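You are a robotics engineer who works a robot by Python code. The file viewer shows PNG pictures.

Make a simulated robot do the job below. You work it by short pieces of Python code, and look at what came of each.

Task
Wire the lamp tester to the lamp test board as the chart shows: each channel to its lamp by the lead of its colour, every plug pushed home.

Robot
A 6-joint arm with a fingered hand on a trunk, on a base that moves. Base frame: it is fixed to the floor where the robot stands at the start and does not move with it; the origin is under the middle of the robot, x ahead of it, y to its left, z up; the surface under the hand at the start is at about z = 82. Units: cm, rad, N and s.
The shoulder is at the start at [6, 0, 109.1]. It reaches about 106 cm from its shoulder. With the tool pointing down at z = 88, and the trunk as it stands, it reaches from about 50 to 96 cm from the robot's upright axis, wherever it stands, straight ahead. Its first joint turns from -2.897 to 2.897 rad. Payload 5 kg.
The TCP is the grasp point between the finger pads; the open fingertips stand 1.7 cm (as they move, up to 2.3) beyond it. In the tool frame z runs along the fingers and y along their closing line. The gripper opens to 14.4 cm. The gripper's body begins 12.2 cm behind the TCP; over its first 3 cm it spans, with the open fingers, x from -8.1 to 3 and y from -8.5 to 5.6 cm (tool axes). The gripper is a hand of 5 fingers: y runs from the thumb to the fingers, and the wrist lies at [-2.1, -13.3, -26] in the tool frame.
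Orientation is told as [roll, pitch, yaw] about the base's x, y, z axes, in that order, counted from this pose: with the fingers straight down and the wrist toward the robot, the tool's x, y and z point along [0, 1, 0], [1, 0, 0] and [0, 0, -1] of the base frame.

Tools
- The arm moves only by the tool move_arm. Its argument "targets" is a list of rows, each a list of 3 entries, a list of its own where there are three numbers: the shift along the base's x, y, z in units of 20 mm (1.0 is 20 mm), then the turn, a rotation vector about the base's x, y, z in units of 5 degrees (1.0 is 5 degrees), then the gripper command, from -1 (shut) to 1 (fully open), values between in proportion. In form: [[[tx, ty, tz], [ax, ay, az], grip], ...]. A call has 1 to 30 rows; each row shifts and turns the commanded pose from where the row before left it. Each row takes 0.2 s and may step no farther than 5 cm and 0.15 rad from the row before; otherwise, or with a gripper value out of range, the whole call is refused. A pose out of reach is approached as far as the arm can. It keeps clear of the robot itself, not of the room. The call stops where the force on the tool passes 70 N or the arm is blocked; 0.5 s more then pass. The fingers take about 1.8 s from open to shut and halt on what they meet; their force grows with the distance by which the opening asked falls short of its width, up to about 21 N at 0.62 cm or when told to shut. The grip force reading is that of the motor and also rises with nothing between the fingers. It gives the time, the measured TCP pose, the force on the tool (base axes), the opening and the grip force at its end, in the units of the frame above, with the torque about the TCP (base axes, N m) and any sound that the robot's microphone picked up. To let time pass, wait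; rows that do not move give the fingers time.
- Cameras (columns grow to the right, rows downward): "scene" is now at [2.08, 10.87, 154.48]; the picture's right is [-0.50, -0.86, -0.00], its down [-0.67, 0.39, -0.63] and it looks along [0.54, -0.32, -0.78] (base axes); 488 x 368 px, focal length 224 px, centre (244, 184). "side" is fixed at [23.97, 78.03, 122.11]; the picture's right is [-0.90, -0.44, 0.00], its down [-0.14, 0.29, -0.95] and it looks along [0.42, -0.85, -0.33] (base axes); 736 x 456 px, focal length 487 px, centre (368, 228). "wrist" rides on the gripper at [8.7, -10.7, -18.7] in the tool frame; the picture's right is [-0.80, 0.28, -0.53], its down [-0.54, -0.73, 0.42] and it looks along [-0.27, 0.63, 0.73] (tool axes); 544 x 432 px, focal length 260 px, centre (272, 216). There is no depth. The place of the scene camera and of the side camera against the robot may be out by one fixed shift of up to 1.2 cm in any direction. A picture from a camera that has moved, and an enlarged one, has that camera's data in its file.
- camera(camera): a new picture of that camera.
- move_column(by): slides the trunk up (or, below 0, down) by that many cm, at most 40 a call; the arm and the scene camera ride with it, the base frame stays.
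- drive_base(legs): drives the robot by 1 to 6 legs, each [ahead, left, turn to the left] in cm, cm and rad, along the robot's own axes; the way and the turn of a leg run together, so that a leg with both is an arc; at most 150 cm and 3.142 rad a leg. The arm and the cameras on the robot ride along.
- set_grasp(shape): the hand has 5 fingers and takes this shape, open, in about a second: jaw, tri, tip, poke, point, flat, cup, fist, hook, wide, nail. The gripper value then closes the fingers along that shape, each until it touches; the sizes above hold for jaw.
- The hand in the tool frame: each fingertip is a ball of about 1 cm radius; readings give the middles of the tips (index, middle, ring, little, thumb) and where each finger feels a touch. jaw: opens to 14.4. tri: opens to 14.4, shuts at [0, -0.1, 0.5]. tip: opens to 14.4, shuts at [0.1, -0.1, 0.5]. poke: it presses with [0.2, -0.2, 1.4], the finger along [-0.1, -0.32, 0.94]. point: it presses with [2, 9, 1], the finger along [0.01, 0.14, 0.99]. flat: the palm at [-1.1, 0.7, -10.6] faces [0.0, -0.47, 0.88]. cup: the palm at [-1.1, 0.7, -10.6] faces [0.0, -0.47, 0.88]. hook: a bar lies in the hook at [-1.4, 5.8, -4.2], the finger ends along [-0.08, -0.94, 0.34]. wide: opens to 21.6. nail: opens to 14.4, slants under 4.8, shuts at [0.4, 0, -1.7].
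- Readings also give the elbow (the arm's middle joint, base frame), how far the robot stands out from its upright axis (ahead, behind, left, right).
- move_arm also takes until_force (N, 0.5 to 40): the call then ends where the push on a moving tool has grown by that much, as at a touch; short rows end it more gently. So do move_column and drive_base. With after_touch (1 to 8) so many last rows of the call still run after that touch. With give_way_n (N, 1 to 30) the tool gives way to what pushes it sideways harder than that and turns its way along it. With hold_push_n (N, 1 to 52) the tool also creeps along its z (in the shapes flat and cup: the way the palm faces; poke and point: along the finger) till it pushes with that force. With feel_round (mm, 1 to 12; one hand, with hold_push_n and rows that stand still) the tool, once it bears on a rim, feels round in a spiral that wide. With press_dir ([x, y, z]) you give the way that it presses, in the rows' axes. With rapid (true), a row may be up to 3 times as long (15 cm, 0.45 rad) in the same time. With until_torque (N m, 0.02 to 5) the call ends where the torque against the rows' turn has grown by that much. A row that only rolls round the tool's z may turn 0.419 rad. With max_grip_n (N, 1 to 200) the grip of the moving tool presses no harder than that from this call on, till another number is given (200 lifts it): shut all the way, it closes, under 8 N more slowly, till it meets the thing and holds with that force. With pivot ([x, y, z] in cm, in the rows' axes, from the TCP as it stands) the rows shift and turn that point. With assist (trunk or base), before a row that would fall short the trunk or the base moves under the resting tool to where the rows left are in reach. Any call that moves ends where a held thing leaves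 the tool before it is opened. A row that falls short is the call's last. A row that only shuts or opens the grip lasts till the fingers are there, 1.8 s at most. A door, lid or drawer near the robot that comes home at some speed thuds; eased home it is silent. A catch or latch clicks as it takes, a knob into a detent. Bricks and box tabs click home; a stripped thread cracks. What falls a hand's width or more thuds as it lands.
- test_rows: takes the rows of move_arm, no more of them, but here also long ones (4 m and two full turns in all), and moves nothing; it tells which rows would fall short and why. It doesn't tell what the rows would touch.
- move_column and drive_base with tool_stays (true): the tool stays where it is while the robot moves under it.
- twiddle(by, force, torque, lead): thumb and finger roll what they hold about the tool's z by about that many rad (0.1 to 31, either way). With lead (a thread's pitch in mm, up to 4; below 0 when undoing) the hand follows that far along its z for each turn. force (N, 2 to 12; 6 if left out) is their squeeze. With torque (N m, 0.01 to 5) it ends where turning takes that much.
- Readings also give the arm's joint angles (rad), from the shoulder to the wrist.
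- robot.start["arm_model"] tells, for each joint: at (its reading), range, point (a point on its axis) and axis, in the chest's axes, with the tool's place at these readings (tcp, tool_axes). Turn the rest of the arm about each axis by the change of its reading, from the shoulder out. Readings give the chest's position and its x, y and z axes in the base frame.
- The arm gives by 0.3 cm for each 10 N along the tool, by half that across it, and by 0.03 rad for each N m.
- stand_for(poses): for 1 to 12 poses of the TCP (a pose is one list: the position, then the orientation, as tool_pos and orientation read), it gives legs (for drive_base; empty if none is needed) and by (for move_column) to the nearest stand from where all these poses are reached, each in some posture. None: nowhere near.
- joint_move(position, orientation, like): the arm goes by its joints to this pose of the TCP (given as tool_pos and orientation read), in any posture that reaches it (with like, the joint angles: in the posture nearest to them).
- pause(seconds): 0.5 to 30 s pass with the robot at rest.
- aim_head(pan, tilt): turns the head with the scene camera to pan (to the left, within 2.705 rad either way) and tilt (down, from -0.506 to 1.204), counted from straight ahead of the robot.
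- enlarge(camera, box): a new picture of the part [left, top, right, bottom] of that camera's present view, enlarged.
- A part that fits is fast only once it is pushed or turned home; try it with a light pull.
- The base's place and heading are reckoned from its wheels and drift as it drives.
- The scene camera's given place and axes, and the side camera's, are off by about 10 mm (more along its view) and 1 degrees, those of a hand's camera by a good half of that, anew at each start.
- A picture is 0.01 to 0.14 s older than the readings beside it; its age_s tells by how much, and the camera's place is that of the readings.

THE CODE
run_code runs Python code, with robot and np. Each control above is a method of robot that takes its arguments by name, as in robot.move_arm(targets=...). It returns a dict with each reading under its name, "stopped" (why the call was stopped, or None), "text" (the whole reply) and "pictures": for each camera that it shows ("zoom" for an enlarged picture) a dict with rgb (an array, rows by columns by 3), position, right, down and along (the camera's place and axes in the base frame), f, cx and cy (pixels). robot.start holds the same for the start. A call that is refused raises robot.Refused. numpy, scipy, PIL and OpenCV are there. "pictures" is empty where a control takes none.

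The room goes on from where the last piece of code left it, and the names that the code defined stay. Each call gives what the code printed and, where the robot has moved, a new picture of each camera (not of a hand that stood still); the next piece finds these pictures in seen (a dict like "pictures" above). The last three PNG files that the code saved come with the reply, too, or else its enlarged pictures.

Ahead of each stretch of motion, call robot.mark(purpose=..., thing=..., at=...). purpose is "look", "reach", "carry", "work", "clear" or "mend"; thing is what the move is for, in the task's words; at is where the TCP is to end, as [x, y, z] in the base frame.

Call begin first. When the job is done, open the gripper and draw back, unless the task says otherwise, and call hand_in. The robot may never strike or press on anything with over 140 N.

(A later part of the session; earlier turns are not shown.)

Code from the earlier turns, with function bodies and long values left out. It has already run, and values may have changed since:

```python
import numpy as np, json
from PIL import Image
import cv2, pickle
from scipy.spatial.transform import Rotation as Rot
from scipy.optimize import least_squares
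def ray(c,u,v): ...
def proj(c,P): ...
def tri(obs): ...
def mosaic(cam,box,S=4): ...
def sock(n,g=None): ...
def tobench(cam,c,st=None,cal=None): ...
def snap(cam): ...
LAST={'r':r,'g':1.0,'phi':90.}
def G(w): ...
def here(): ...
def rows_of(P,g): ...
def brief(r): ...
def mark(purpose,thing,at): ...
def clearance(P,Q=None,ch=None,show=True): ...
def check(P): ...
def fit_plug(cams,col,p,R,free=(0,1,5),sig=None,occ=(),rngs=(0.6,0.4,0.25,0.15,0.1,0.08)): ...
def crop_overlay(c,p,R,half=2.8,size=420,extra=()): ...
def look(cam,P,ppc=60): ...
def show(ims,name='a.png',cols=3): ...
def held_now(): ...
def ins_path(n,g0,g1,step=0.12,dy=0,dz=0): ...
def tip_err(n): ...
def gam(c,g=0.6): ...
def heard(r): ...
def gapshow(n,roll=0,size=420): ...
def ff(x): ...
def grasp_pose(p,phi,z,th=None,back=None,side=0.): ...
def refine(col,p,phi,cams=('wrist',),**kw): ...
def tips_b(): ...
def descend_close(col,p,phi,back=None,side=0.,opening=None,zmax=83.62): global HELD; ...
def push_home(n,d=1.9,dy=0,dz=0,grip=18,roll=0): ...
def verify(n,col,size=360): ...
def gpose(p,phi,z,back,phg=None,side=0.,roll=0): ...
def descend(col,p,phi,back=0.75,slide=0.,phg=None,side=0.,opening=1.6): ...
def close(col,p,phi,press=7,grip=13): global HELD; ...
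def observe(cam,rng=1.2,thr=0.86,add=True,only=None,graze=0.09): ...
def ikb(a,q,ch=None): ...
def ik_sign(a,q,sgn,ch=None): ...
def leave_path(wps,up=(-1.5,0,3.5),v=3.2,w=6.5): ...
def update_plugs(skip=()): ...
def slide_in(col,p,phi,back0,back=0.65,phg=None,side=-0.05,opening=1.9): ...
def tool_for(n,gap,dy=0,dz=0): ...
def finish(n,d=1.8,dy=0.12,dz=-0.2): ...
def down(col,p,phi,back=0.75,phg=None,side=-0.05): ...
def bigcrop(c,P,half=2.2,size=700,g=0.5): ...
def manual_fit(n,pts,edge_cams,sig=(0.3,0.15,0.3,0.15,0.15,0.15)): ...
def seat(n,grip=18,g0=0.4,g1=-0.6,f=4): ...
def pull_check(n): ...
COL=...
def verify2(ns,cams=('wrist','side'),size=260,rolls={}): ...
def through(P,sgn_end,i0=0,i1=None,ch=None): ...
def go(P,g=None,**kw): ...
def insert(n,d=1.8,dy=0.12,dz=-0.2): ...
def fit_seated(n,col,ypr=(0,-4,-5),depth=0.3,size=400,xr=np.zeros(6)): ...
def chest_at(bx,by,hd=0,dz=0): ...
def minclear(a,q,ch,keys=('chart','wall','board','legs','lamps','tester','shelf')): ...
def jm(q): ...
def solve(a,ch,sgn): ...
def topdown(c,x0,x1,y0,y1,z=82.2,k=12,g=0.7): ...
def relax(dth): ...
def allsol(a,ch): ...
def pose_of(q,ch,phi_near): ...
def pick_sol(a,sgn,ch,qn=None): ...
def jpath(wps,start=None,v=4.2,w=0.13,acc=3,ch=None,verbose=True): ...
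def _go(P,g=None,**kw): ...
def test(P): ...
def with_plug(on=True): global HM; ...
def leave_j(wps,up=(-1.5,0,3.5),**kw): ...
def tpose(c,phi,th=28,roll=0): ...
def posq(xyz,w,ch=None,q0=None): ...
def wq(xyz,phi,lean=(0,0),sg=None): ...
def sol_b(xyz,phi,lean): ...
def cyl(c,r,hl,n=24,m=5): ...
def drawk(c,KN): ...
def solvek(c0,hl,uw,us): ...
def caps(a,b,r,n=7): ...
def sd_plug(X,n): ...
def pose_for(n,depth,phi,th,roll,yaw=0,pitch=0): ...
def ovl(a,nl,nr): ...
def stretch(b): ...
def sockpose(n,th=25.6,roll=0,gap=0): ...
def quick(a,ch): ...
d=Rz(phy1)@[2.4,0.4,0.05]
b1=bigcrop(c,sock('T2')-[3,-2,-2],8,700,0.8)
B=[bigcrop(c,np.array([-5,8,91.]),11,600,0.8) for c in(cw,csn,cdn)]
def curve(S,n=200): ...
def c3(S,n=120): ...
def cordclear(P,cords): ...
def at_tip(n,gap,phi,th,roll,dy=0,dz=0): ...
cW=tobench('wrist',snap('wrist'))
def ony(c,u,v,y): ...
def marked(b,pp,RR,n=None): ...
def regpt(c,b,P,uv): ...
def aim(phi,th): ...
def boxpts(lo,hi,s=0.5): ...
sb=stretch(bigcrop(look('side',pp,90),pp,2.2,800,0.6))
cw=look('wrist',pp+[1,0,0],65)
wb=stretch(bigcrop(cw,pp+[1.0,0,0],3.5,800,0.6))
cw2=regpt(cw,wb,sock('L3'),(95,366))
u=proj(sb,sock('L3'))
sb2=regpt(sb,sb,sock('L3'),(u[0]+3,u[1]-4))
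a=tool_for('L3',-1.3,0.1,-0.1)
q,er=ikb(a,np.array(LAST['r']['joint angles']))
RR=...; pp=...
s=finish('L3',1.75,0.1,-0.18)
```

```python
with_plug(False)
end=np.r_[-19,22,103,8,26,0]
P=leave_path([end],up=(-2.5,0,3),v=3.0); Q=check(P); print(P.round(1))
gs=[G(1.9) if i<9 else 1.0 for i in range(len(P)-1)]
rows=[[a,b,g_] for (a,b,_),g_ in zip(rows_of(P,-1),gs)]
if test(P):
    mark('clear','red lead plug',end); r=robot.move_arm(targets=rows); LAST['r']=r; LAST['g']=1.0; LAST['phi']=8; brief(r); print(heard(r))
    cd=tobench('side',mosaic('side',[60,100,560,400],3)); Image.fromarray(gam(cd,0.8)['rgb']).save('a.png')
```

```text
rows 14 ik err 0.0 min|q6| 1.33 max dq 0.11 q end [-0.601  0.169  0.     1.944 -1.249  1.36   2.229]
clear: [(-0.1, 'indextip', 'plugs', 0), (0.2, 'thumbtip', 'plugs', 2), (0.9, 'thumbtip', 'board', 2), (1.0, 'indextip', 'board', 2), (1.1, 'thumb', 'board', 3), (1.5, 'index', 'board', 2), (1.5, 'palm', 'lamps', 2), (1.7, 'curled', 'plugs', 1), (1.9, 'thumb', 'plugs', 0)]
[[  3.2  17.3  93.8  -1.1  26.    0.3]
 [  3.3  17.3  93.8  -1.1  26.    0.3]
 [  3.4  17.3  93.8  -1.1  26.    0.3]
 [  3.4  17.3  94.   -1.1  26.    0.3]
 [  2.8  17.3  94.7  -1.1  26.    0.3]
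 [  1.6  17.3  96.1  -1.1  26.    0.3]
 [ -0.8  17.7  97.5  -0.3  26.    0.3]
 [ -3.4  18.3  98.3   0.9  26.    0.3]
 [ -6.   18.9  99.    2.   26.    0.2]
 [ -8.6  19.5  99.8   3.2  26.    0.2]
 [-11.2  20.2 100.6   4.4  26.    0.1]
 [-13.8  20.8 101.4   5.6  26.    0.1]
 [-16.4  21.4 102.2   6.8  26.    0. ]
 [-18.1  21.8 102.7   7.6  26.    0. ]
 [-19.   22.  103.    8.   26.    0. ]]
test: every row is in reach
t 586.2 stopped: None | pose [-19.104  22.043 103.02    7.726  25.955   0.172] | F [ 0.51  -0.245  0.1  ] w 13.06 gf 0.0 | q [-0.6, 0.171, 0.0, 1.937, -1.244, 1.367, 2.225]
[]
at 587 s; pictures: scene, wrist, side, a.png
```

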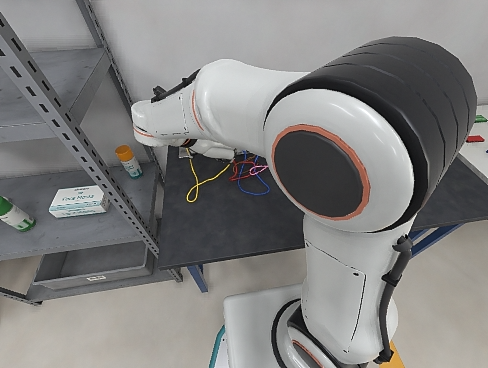

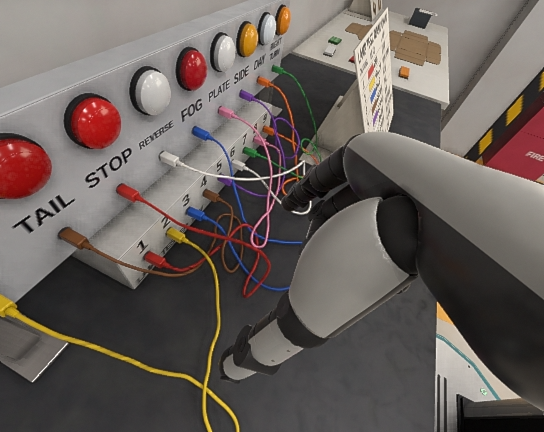

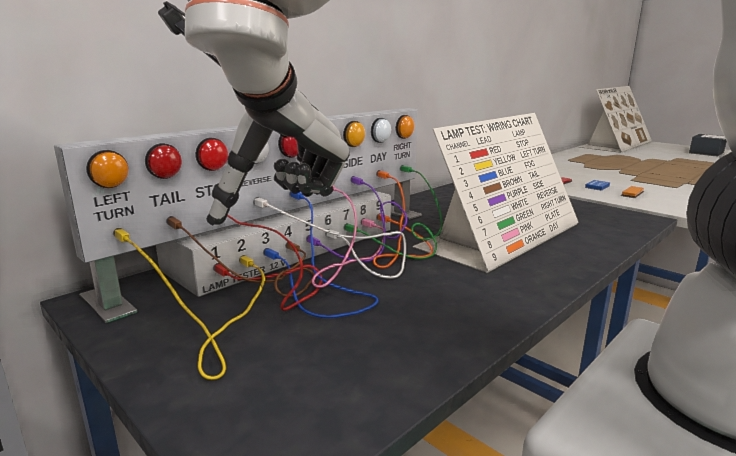

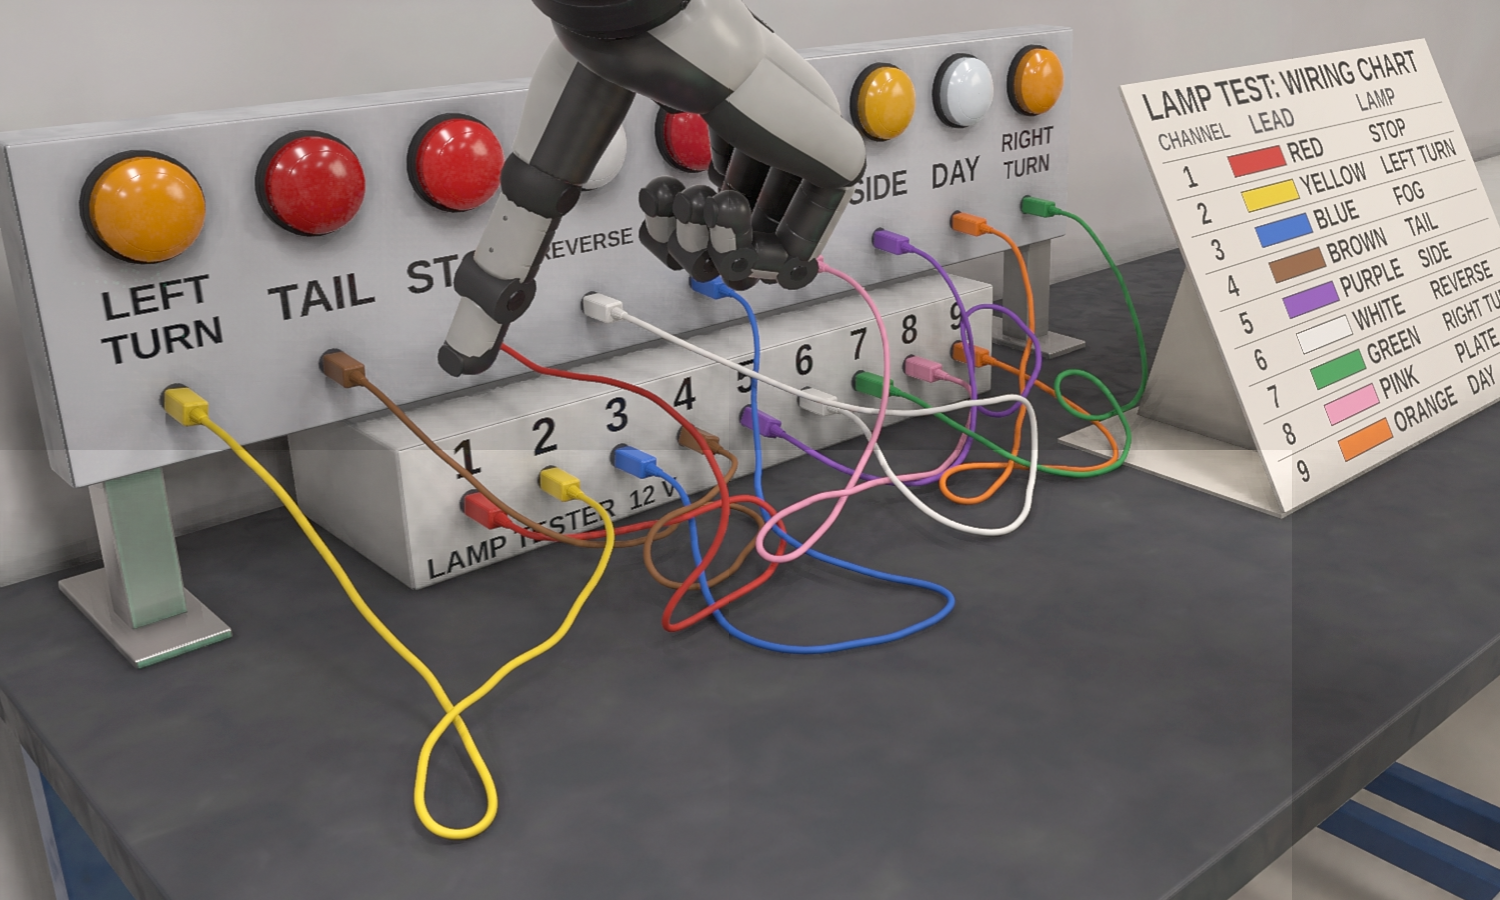

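```python
out={}
for row in'TL':
    ims=[]
    for cam in('side','wrist'):
        for i in range(1,10):
            n=f'{row}{i}'; c=look(cam,sock(n)-[1.2,0,0],70)
            if c is None: ims.append(np.zeros((200,200,3),np.uint8)); continue
            b=bigcrop(c,sock(n)-[1.2,0,0],2.3,200,0.7); im=b['rgb'].copy(); cv2.putText(im,n,(4,16),0,0.55,(0,255,0),2); ims.append(im)
            if cam=='side':
                try:
                    import io,contextlib
                    with contextlib.redirect_stdout(io.StringIO()):
                        pp,RR=fit_plug([gam(c,0.75)],COL[n],sock(n)-[1.37,0,0],np.eye(3),(0,1,2,3,4,5),sig=(0.4,0.04,0.04,0.4,0.06,0.06),rngs=(0.3,0.2,0.12,0.08))
                    out[n]=(pp+RR[:,0]*1.35-sock(n)).round(2)
                except Exception as ex: out[n]=None
    show(ims,name=f'{row}.png',cols=9)
for n in out: print(n,COL[n],out[n])
```

```text
wrist does not see it
T1 red [-0.31  0.04  0.09]
T2 yellow [ 0.11 -0.05 -0.02]
T3 blue [-0.28  0.01  0.05]
T4 brown [-0.01 -0.09 -0.05]
T5 purple [-0.01 -0.08 -0.08]
T6 white [ 0.03 -0.1  -0.04]
T7 green [-0.24 -0.04  0.02]
T8 pink [-0.07  0.08  0.04]
T9 orange [-0.12 -0.05 -0.01]
L1 yellow [-0.07 -0.01 -0.02]
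L2 brown [ 0.01 -0.03 -0.04]
L3 red None
L4 white [-0.03 -0.03 -0.  ]
L5 blue [-0.08 -0.03 -0.06]
L6 pink [ 0.04 -0.    0.01]
L7 purple [-0.   -0.1  -0.05]
L8 orange [-0.11 -0.07 -0.02]
L9 green [ 0.01 -0.17 -0.04]
at 597 s; pictures: T.png, L.png
```

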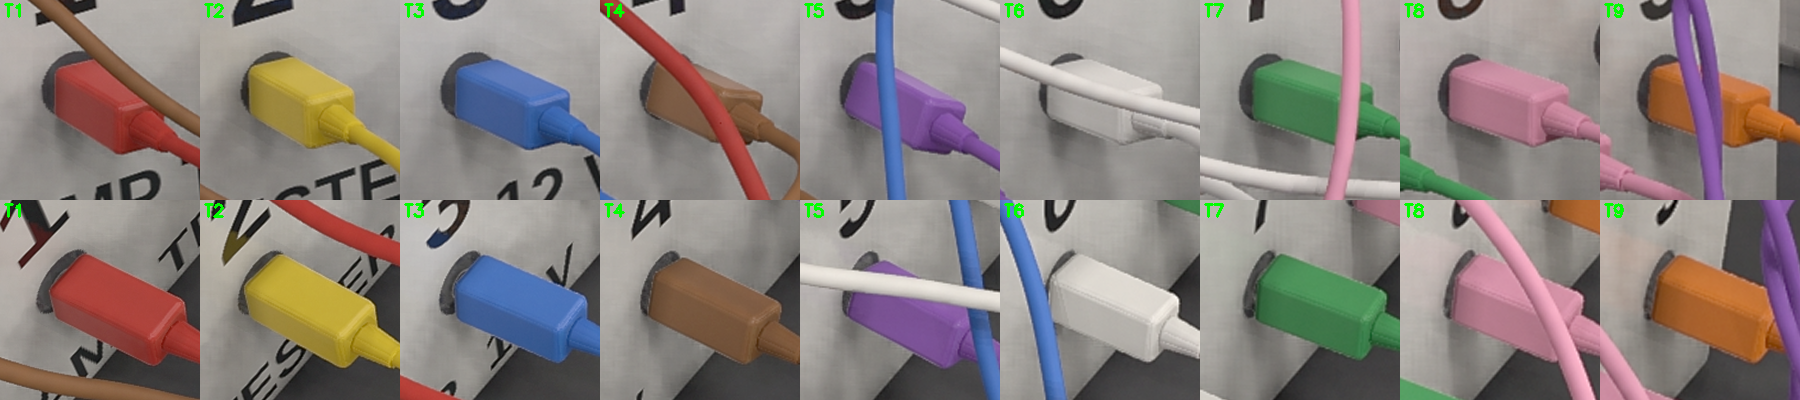

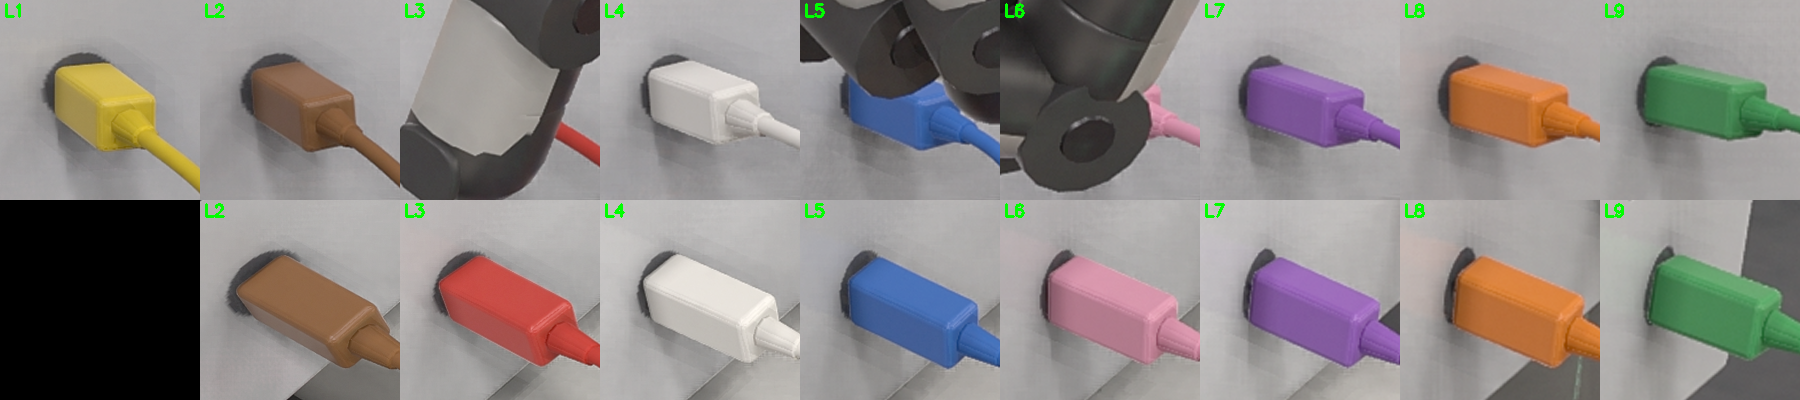

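```python
ims=[];ims2=[]
for n in['T1','T2','T3','T4','T7','T8','T9','L8']:
    c=look('wrist',sock(n)-[0.8,0,0],90); b=bigcrop(c,sock(n)-[0.6,0,0],1.5,440,0.6); im=b['rgb'].copy(); cv2.putText(im,n,(4,20),0,0.7,(0,255,0),2); ims.append(im)
show(ims,'a.png',cols=4)
# earlier side pictures
for nm in['cb','c2','sd','cdn']:
    c=globals()[nm]; 
    try:
        for n in['T1','T3','T7']:
            im=bigcrop(c,sock(n)-[1.0,0,0],2.2,300,0.7)['rgb'].copy(); cv2.putText(im,nm+' '+n,(4,20),0,0.6,(0,255,0),2); ims2.append(im)
    except Exception as ex: print(nm,ex)
ims2+=[bigcrop(b1,sock(n)-[1.0,0,0],2.2,300,1.0)['rgb'] for n in['T1','T3']]+[bigcrop(B[0],sock('T7')-[1.0,0,0],2.2,300,1.0)['rgb']]
ims2+=[bigcrop(cW,sock(n)-[1.0,0,0],2.2,300,0.7)['rgb'] for n in['T1','T3','T7']]
show(ims2,'b.png',cols=6)
```

```text
at 600 s; pictures: a.png, b.png
```

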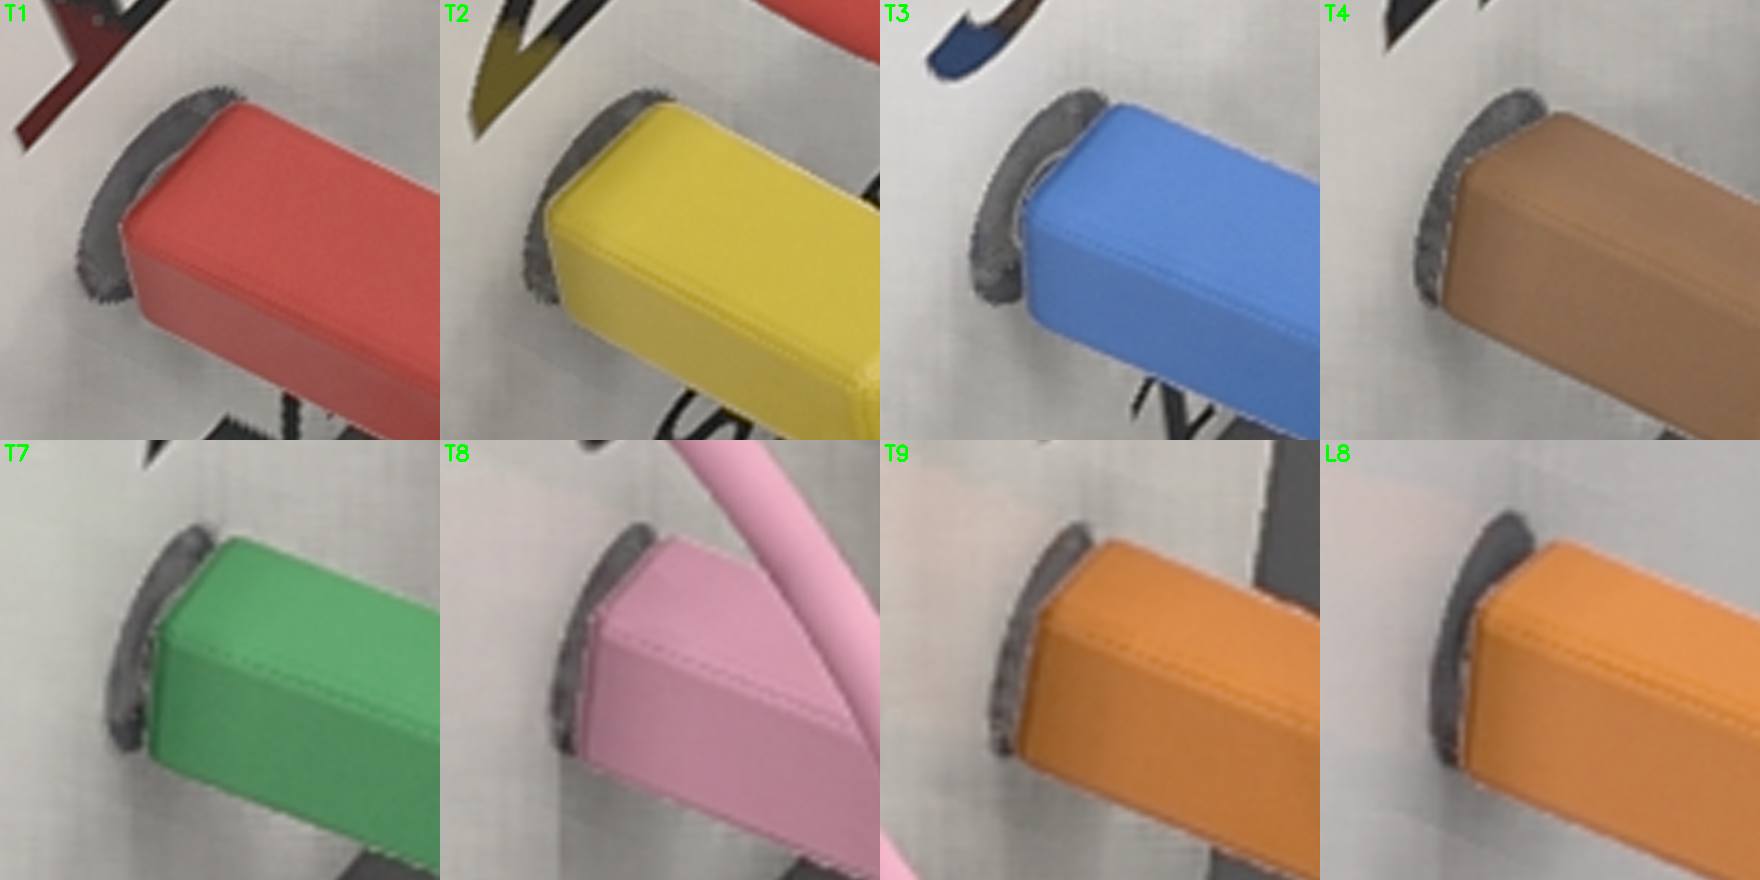

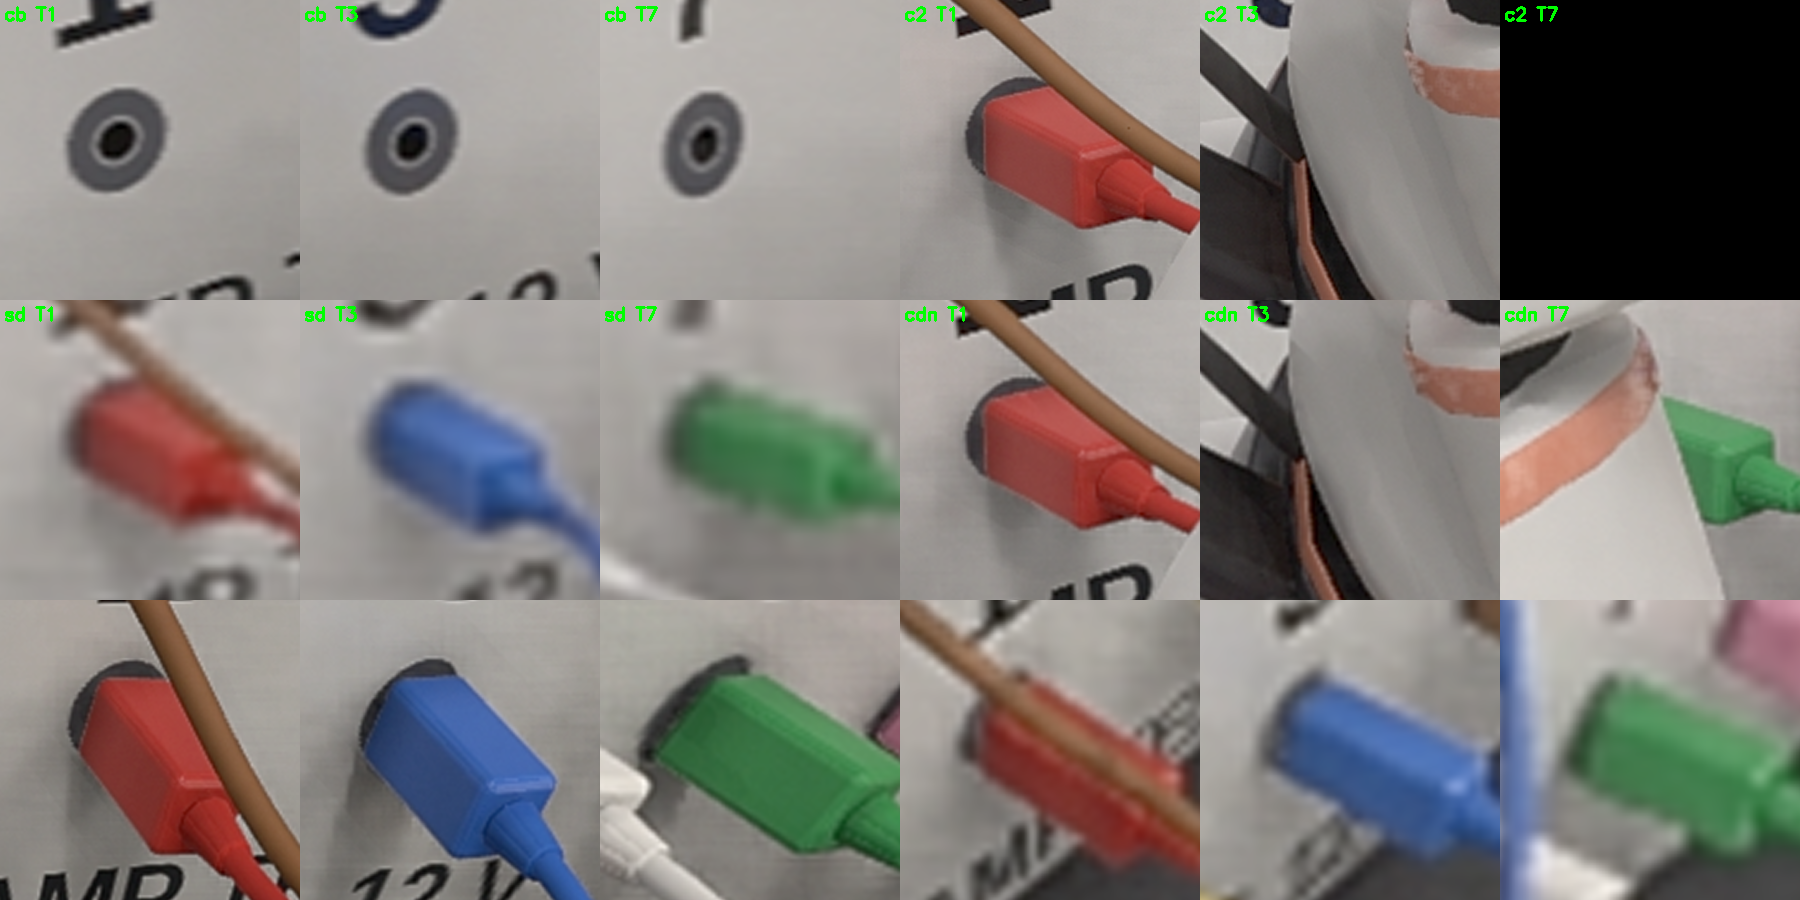

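```python
from scipy.ndimage import map_coordinates, gaussian_filter
from scipy.spatial import ConvexHull
import io,contextlib
def ringreg(c,n,R0=0.8,fitR=False):
    b=bigcrop(c,sock(n),1.6,400,0.7); rgb=gaussian_filter(b['rgb'].astype(float),(1.5,1.5,0)); Gy=rgb.mean(2); sat=rgb.max(2)-rgb.min(2)
    box=np.array([[x,y,z] for x in(-0.05,-4) for y in(-0.68,0.68) for z in(-0.68,0.68)])+sock(n); hull=ConvexHull(proj(b,box))
    t=np.linspace(0,2*np.pi,90,endpoint=False); d=np.zeros(2)
    U=proj(b,sock(n)+np.c_[0*t,R0*np.cos(t),R0*np.sin(t)]); T=np.roll(U,-1,0)-np.roll(U,1,0); N=np.c_[T[:,1],-T[:,0]]; N/=np.linalg.norm(N,axis=1)[:,None]; N*=np.sign(((U-U.mean(0))*N).sum(1))[:,None]
    keep=(U@hull.equations[:,:2].T+hull.equations[:,2]).max(1)>2
    for rng in(24,12,7):
        A=[];y=[];pts=[]
        for u,nn in zip(U[keep],N[keep]):
            s=np.arange(-rng,rng+.1,0.5); p=u+d+s[:,None]*nn; g=map_coordinates(Gy,[p[:,1]-.5,p[:,0]-.5],order=1); dg=np.gradient(g); k=dg.argmax()
            o=p[k]+5*nn; i_=p[k]-5*nn
            if dg[k]>1.5 and map_coordinates(sat,[[o[1],i_[1]],[o[0],i_[0]]],order=1).max()<32: A.append(nn); y.append(s[k]); pts.append(p[k])
        if len(A)<8: return None
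        A=np.array(A); y=np.array(y); s=least_squares(lambda x:np.r_[A@x-y,(x+d)/20],[0,0],loss='cauchy',f_scale=1.5); d=d+s.x
    return regpt(c,b,sock(n),proj(b,sock(n))+d),d/125,len(A)
def gaps(ns,cams=('wrist','side'),size=220,name='a.png'):
    ims=[];res={}
    for n in ns:
        cs_=[];info=[]
        for k in cams:
            with contextlib.redirect_stdout(io.StringIO()): c=look(k,sock(n)-[1.2,0,0],80)
            if c is None: continue
            rr=ringreg(c,n)
            if rr is not None: cs_.append(gam(rr[0],0.75)); info.append((k,rr[1].round(2).tolist(),rr[2]))
        if not cs_: print(n,'not seen'); continue
        best=None
        for ro in(0,20,-20):
            try:
                with contextlib.redirect_stdout(io.StringIO()) as f:
                    pp,RR=fit_plug(cs_,COL[n],sock(n)-[1.45,0,0],Rot.from_euler('x',ro,degrees=True).as_matrix(),(0,1,2,3,4,5),sig=(0.4,0.07,0.07,0.3,0.06,0.06),rngs=(0.3,0.2,0.12,0.08))
                txt=f.getvalue(); inl=float(txt.split('inl ')[1].split()[0])*sum(eval(txt.split(' n ')[1].split(' inl')[0]))
                if best is None or inl>best[0]: best=(inl,pp,RR)
            except Exception as ex: pass
        _,pp,RR=best; fc=pp+RR[:,0]*1.35-sock(n); res[n]=(pp,RR)
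        print(n,COL[n],'front',fc.round(2),'ypr',Rot.from_matrix(RR).as_euler('ZYX',degrees=True).round(0),info)
        for c in cs_[:1]:
            im=crop_overlay(c,pp,RR,2.4,size); cv2.putText(im,n,(4,16),0,0.55,(255,255,0),2); ims.append(im)
    show(ims,name,cols=6); return res
RES=gaps([f'{r_}{i}' for r_ in'TL' for i in range(1,10)],size=280)
```

```text
T1 red front [-0.23  0.02  0.03] ypr [ 2. -2.  1.] [('wrist', [0.13, 0.09], 37), ('side', [-0.01, -0.01], 32)]
T2 yellow front [-0.13  0.06  0.07] ypr [-2. -0.  3.] [('wrist', [0.13, 0.1], 37), ('side', [-0.01, -0.01], 33)]
T3 blue front [-0.23 -0.02  0.01] ypr [ 3. -2.  8.] [('wrist', [0.13, 0.09], 37), ('side', [-0.01, -0.01], 33)]
T4 brown front [-0.17  0.03  0.02] ypr [-3.  1. 24.] [('wrist', [0.13, 0.1], 39), ('side', [-0.01, -0.0], 19)]
T5 purple front [-0.13  0.02 -0.04] ypr [-3. -3. 24.] [('wrist', [0.14, 0.09], 34), ('side', [-0.01, -0.01], 30)]
T6 white front [-0.08  0.01  0.01] ypr [-3.  1.  6.] [('wrist', [0.15, 0.08], 21), ('side', [-0.01, -0.01], 30)]
T7 green front [-0.21 -0.03  0.  ] ypr [ 3. -0.  7.] [('wrist', [0.14, 0.08], 39), ('side', [-0.0, -0.01], 33)]
T8 pink front [-0.13  0.12  0.06] ypr [ 3. -2. -1.] [('wrist', [0.15, 0.07], 41), ('side', [-0.01, -0.01], 33)]
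T9 orange front [-0.16 -0.03 -0.  ] ypr [-1. -1.  7.] [('wrist', [0.14, 0.08], 41), ('side', [-0.03, -0.0], 33)]
L1 yellow front [-0.04 -0.02 -0.05] ypr [-0. -3.  7.] [('side', [-0.01, -0.02], 31)]
L2 brown front [-0.12 -0.02 -0.03] ypr [-1. -2. -2.] [('wrist', [0.09, 0.12], 33), ('side', [-0.05, -0.01], 33)]
L3 red front [ 0.43 -0.27 -0.57] ypr [-1. -2.  0.] [('wrist', [0.12, 0.09], 35)]
L4 white front [-0.07  0.01 -0.02] ypr [-1.  0. -1.] [('wrist', [0.13, 0.09], 35), ('side', [-0.01, -0.02], 33)]
L5 blue front [-0.1  -0.05 -0.1 ] ypr [-3. -2. 10.] [('wrist', [0.12, 0.08], 37), ('side', [-0.01, -0.0], 17)]
L6 pink front [-0.07  0.08  0.04] ypr [ 1. -3.  4.] [('wrist', [0.12, 0.09], 37)]
L7 purple front [-0.12  0.   -0.04] ypr [-3. -2.  7.] [('wrist', [0.13, 0.07], 37), ('side', [-0.01, -0.02], 33)]
L8 orange front [-0.2   0.03 -0.01] ypr [-3. -2.  1.] [('wrist', [0.15, 0.06], 39), ('side', [-0.01, -0.02], 33)]
L9 green front [-0.11 -0.03 -0.02] ypr [-4.  1.  6.] [('wrist', [0.15, 0.05], 39), ('side', [-0.03, -0.02], 35)]
at 612 s; pictures: a.png
```

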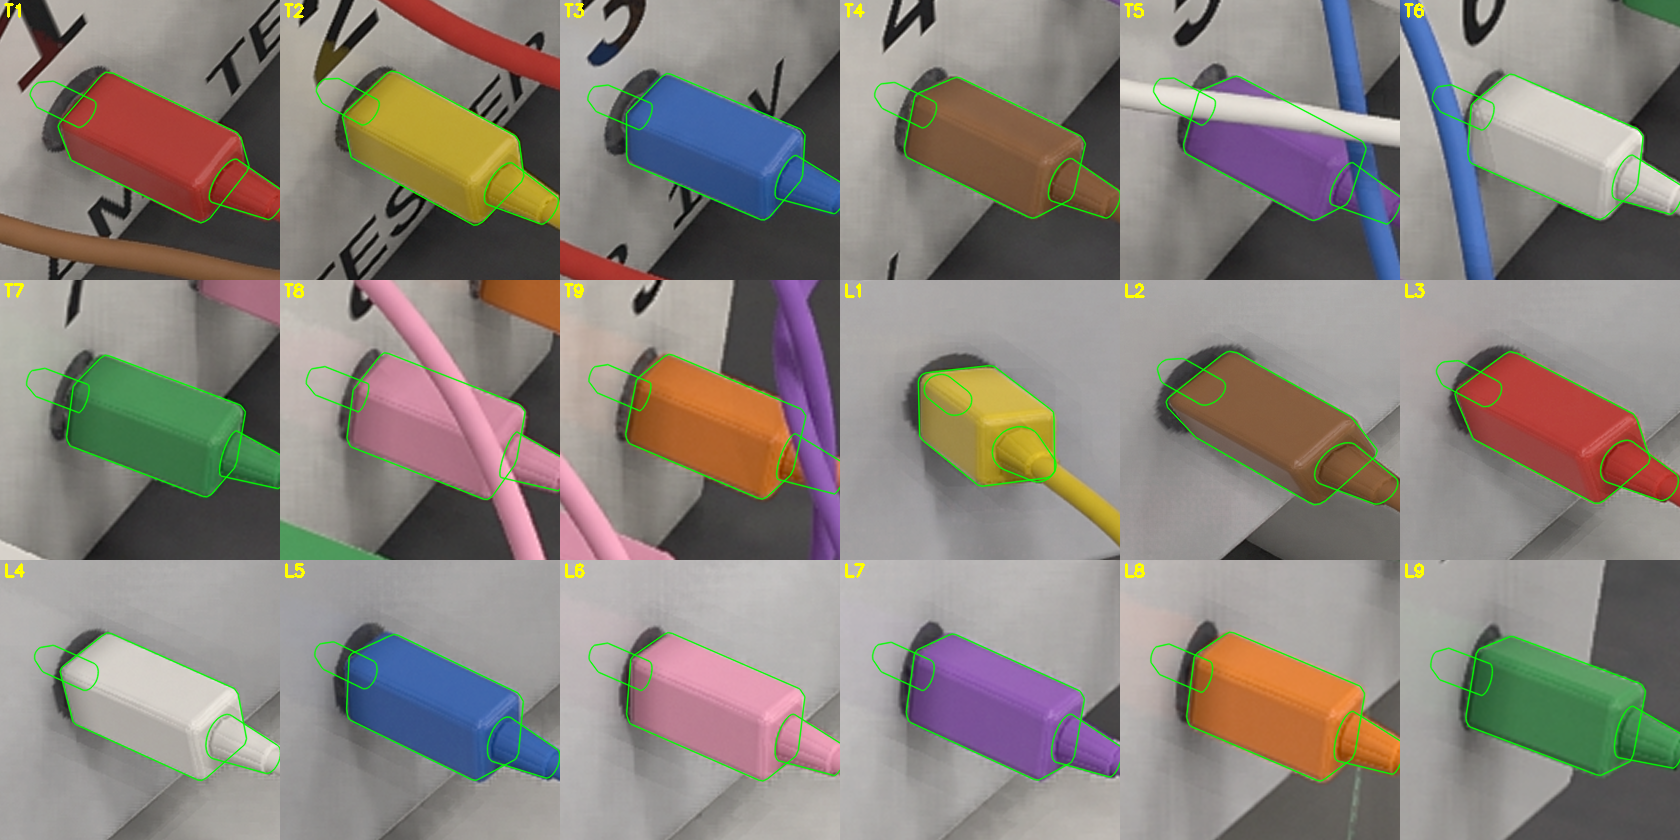

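```python
mw=tobench('wrist',mosaic('wrist',[40,50,340,320],4)); md=tobench('side',mosaic('side',[150,150,460,340],5))
Image.fromarray(gam(mw,0.75)['rgb']).save('a.png'); Image.fromarray(gam(md,0.8)['rgb']).save('b.png')
s0=snap('side')['rgb'].astype(float); old=np.asarray(r['pictures']['side']['rgb']).astype(float)
d=np.abs(gaussian_filter(s0-old,(1,1,0))).max(2); Image.fromarray(np.clip(d*6,0,255).astype(np.uint8)).save('c.png')
for nm,c,ns in(('487s wrist',b1,['T1','T3']),('487s wrist',B[0],['T3','T4','T5','T6','T7','T8','L4','L5'])):
    for n in ns:
        rr=ringreg(c,n)
        if rr is None: continue
        with contextlib.redirect_stdout(io.StringIO()):
            pp,RR=fit_plug([rr[0]],COL[n],sock(n)-RES[n][1][:,0]*1.45,RES[n][1],(0,1,2,3,4,5),sig=(0.4,0.01,0.01,0.1,0.06,0.06),rngs=(0.3,0.2,0.12,0.08))
        print(nm,n,(pp+RR[:,0]*1.35-sock(n)).round(2))
```

```text
Traceback (most recent call last):
  File "code281", line 3, in <module>
    s0=snap('side')['rgb'].astype(float); old=np.asarray(r['pictures']['side']['rgb']).astype(float)
                                                         ~~~~~~~~~~~~~^^^^^^^^
KeyError: 'side'
at 618 s; pictures: a.png, b.png
```

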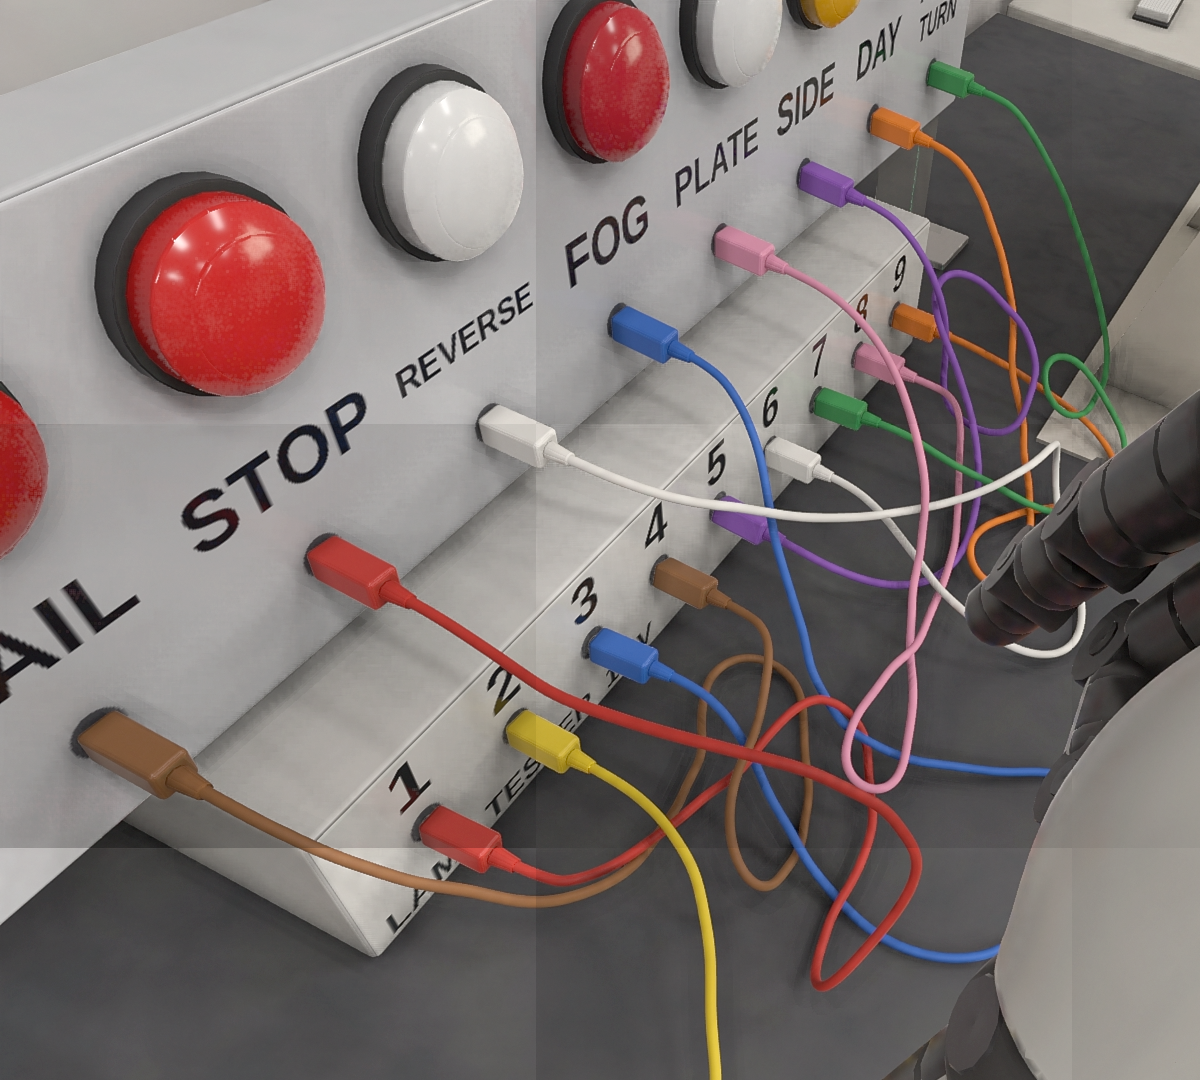

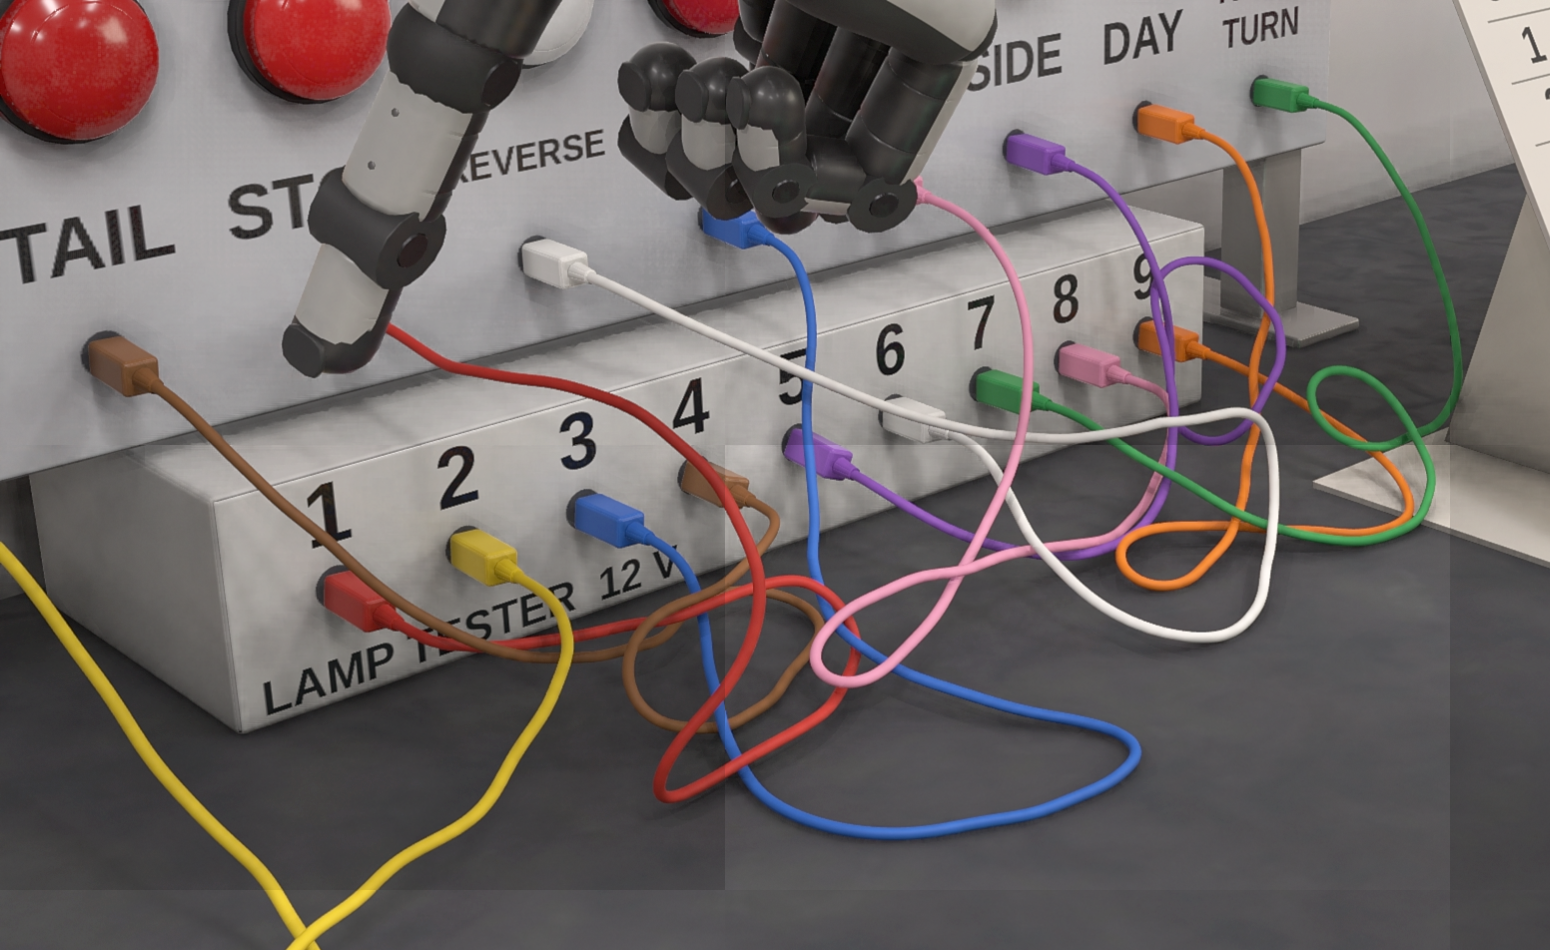

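```python
TR={'brown':([(205,792),(280,835),(380,877),(470,897),(540,902),(610,884),(665,828),(697,755)],[(160,388),(230,458),(310,530),(390,600),(470,642),(550,659),(620,655),(680,630)]),
'red':([(410,602),(480,645),(560,695),(650,728),(750,755),(840,785),(895,815),(916,860),(895,920),(850,965),(822,987)],[(345,300),(392,328),(450,365),(530,380),(620,400),(690,450),(740,520),(760,590),(745,660),(695,730),(660,790)]),
'white':([(568,460),(640,488),(720,508),(810,518),(900,513),(980,492),(1030,467),(1056,445)],[(592,276),(680,320),(780,365),(880,405),(980,432),(1070,440),(1160,426),(1230,412),(1262,422)]),
'blue':([(690,357),(730,388),(755,440),(768,510),(787,585),(812,670),(845,725)],[(770,240),(800,268),(812,330),(808,420),(812,500),(816,575),(840,625)]),
'pink':([(782,268),(840,300),(890,360),(917,440),(924,510),(913,600),(909,660),(908,740),(890,785)],[(928,200),(985,228),(1018,290),(1028,380),(1012,470),(975,550),(940,610),(895,660),(850,683)]),
'purple':([(865,202),(905,230),(935,280),(950,350),(970,420),(978,480),(968,550),(930,582)],[(1075,167),(1115,190),(1148,245),(1168,320),(1174,400),(1170,470),(1140,530),(1090,554)]),
'ploop':([(945,380),(937,320),(940,285),(960,273),(1000,295),(1028,340),(1035,385),(1015,425),(985,432)],[(1168,390),(1155,320),(1160,280),(1195,260),(1240,275),(1275,320),(1278,365),(1250,420),(1210,440)]),
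'orange':([(930,142),(970,170),(997,220),(1010,290),(1014,370),(1025,440),(1030,515)],[(1205,135),(1240,160),(1262,210),(1270,290),(1257,370),(1252,450),(1240,515)])}
CORD={}
for k,(a_,b_) in TR.items():
    A_=curve(a_,70); B_=curve(b_,140); ra=np.array([ray(mw,*u) for u in A_]); rb=np.array([ray(md,*u) for u in B_]); ra/=np.linalg.norm(ra,axis=1)[:,None]; rb/=np.linalg.norm(rb,axis=1)[:,None]
    w0=mw['position']-md['position']; nn=np.cross(ra[:,None],rb[None]); D=np.abs(nn@w0)/np.linalg.norm(nn,axis=2)
    C=np.full(D.shape,1e9); C[0]=D[0]**2+0.002*np.arange(140)**2*0.05; bp=np.zeros(D.shape,int)
    for i in range(1,70):
        for j in range(140):
            lo=max(0,j-5); c_=C[i-1,lo:j+1]+0.002*(np.arange(j-lo,-1,-1)-2)**2; m=c_.argmin(); C[i,j]=c_[m]+D[i,j]**2; bp[i,j]=lo+m
    j=C[-1].argmin(); idx=[j]
    for i in range(69,0,-1): j=bp[i,j]; idx.append(j)
    idx=idx[::-1]; X=np.array([tri([(mw,*A_[i]),(md,*B_[j])])[0] for i,j in enumerate(idx)]); CORD[k]=gaussian_filter(X,(1.5,0),mode='nearest')
    print(k,round(float(D[np.arange(70),idx].max()),2),CORD[k][::7].round(1).tolist())
for nm,c,ns in(('487s wrist',b1,['T1','T3']),('487s wrist',B[0],['T3','T4','T5','T6','T7','T8','L4','L5'])):
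    for n in ns:
        rr=ringreg(c,n)
        if rr is None: continue
        with contextlib.redirect_stdout(io.StringIO()):
            pp,RR=fit_plug([rr[0]],COL[n],sock(n)-RES[n][1][:,0]*1.45,RES[n][1],(0,1,2,3,4,5),sig=(0.4,0.01,0.01,0.1,0.06,0.06),rngs=(0.3,0.2,0.12,0.08))
        print(nm,n,(pp+RR[:,0]*1.35-sock(n)).round(2))
m2=tobench('side',mosaic('side',[60,100,560,400],3)); d=np.abs(gaussian_filter(m2['rgb'].astype(float)-cd['rgb'].astype(float),(1,1,0))).max(2); Image.fromarray(np.clip(d*5,0,255).astype(np.uint8)).save('c.png')
```

```text
brown 0.07 [[0.8, 25.8, 94.9], [-0.6, 25.8, 94.4], [-2.1, 25.6, 93.7], [-3.4, 25.2, 92.9], [-4.6, 24.5, 91.7], [-5.6, 23.5, 90.2], [-6.6, 22.1, 88.3], [-7.4, 20.1, 86.6], [-7.5, 17.4, 85.1], [-7.0, 14.3, 83.8]]
red 0.1 [[0.6, 17.6, 95.4], [-1.8, 17.7, 95.1], [-4.7, 18.1, 95.2], [-7.4, 18.3, 95.6], [-10.0, 18.1, 95.9], [-12.4, 17.7, 96.1], [-14.6, 17.0, 95.6], [-16.6, 15.8, 93.3], [-18.0, 15.8, 89.7], [-17.4, 17.4, 86.7]]
white 0.12 [[0.8, 8.8, 95.2], [-0.9, 8.5, 94.8], [-2.5, 7.5, 94.1], [-3.9, 6.1, 93.1], [-5.3, 4.1, 91.8], [-6.7, 1.8, 90.4], [-8.1, -0.9, 89.1], [-9.7, -3.7, 88.2], [-11.4, -6.4, 88.0], [-13.0, -8.8, 88.4]]
blue 0.09 [[0.9, 0.1, 94.8], [-0.8, 0.3, 94.4], [-2.3, 0.9, 93.6], [-3.4, 1.7, 92.4], [-4.2, 2.5, 91.0], [-5.3, 3.5, 89.9], [-6.4, 4.4, 88.7], [-7.4, 5.2, 87.2], [-8.6, 6.2, 86.2], [-10.1, 7.0, 85.3]]
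pink 0.07 [[1.0, -8.5, 94.9], [-1.8, -8.1, 94.8], [-4.4, -7.7, 93.7], [-6.7, -6.5, 92.4], [-8.4, -5.2, 90.6], [-9.7, -3.6, 88.6], [-10.6, -1.7, 86.7], [-11.5, 0.8, 85.2], [-12.8, 3.5, 84.3], [-14.1, 6.3, 84.0]]
purple 1.48 [[0.7, -16.9, 94.9], [-1.1, -17.7, 93.9], [-3.0, -17.4, 92.6], [-4.3, -17.1, 90.7], [-5.4, -16.6, 88.6], [-7.1, -15.1, 87.2], [-8.7, -13.4, 86.0], [-10.0, -11.8, 84.6], [-11.2, -9.4, 83.6], [-11.5, -6.5, 83.2]]
ploop 0.09 [[-5.7, -16.0, 86.9], [-5.0, -16.2, 88.6], [-4.1, -17.1, 90.1], [-3.7, -19.3, 90.8], [-4.8, -21.3, 90.4], [-7.1, -20.3, 90.3], [-8.7, -19.9, 89.2], [-10.1, -18.6, 88.3], [-10.8, -17.1, 87.1], [-10.5, -15.7, 85.8]]
orange 0.49 [[0.8, -25.8, 94.9], [-1.9, -24.1, 95.2], [-3.9, -23.6, 94.1], [-5.4, -22.8, 92.6], [-6.6, -21.9, 90.9], [-7.6, -20.6, 89.3], [-8.7, -18.8, 87.9], [-10.0, -17.1, 86.6], [-11.4, -15.5, 85.3], [-12.6, -13.7, 84.1]]
487s wrist T1 [ 0.05 -0.17 -0.21]
487s wrist T3 [ 0.05 -0.16 -0.11]
487s wrist T3 [ 0.06 -0.17 -0.12]
487s wrist T4 [-0.1  -0.15 -0.13]
487s wrist T5 [-0.09 -0.17 -0.14]
487s wrist T6 [-0.06  0.13  0.06]
487s wrist T7 [-0.19 -0.01  0.01]
487s wrist T8 [-0.04  0.11  0.05]
487s wrist L4 [-0.08 -0.04 -0.02]
487s wrist L5 [-0.11 -0.04 -0.04]
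at 620 s; pictures: c.png
```

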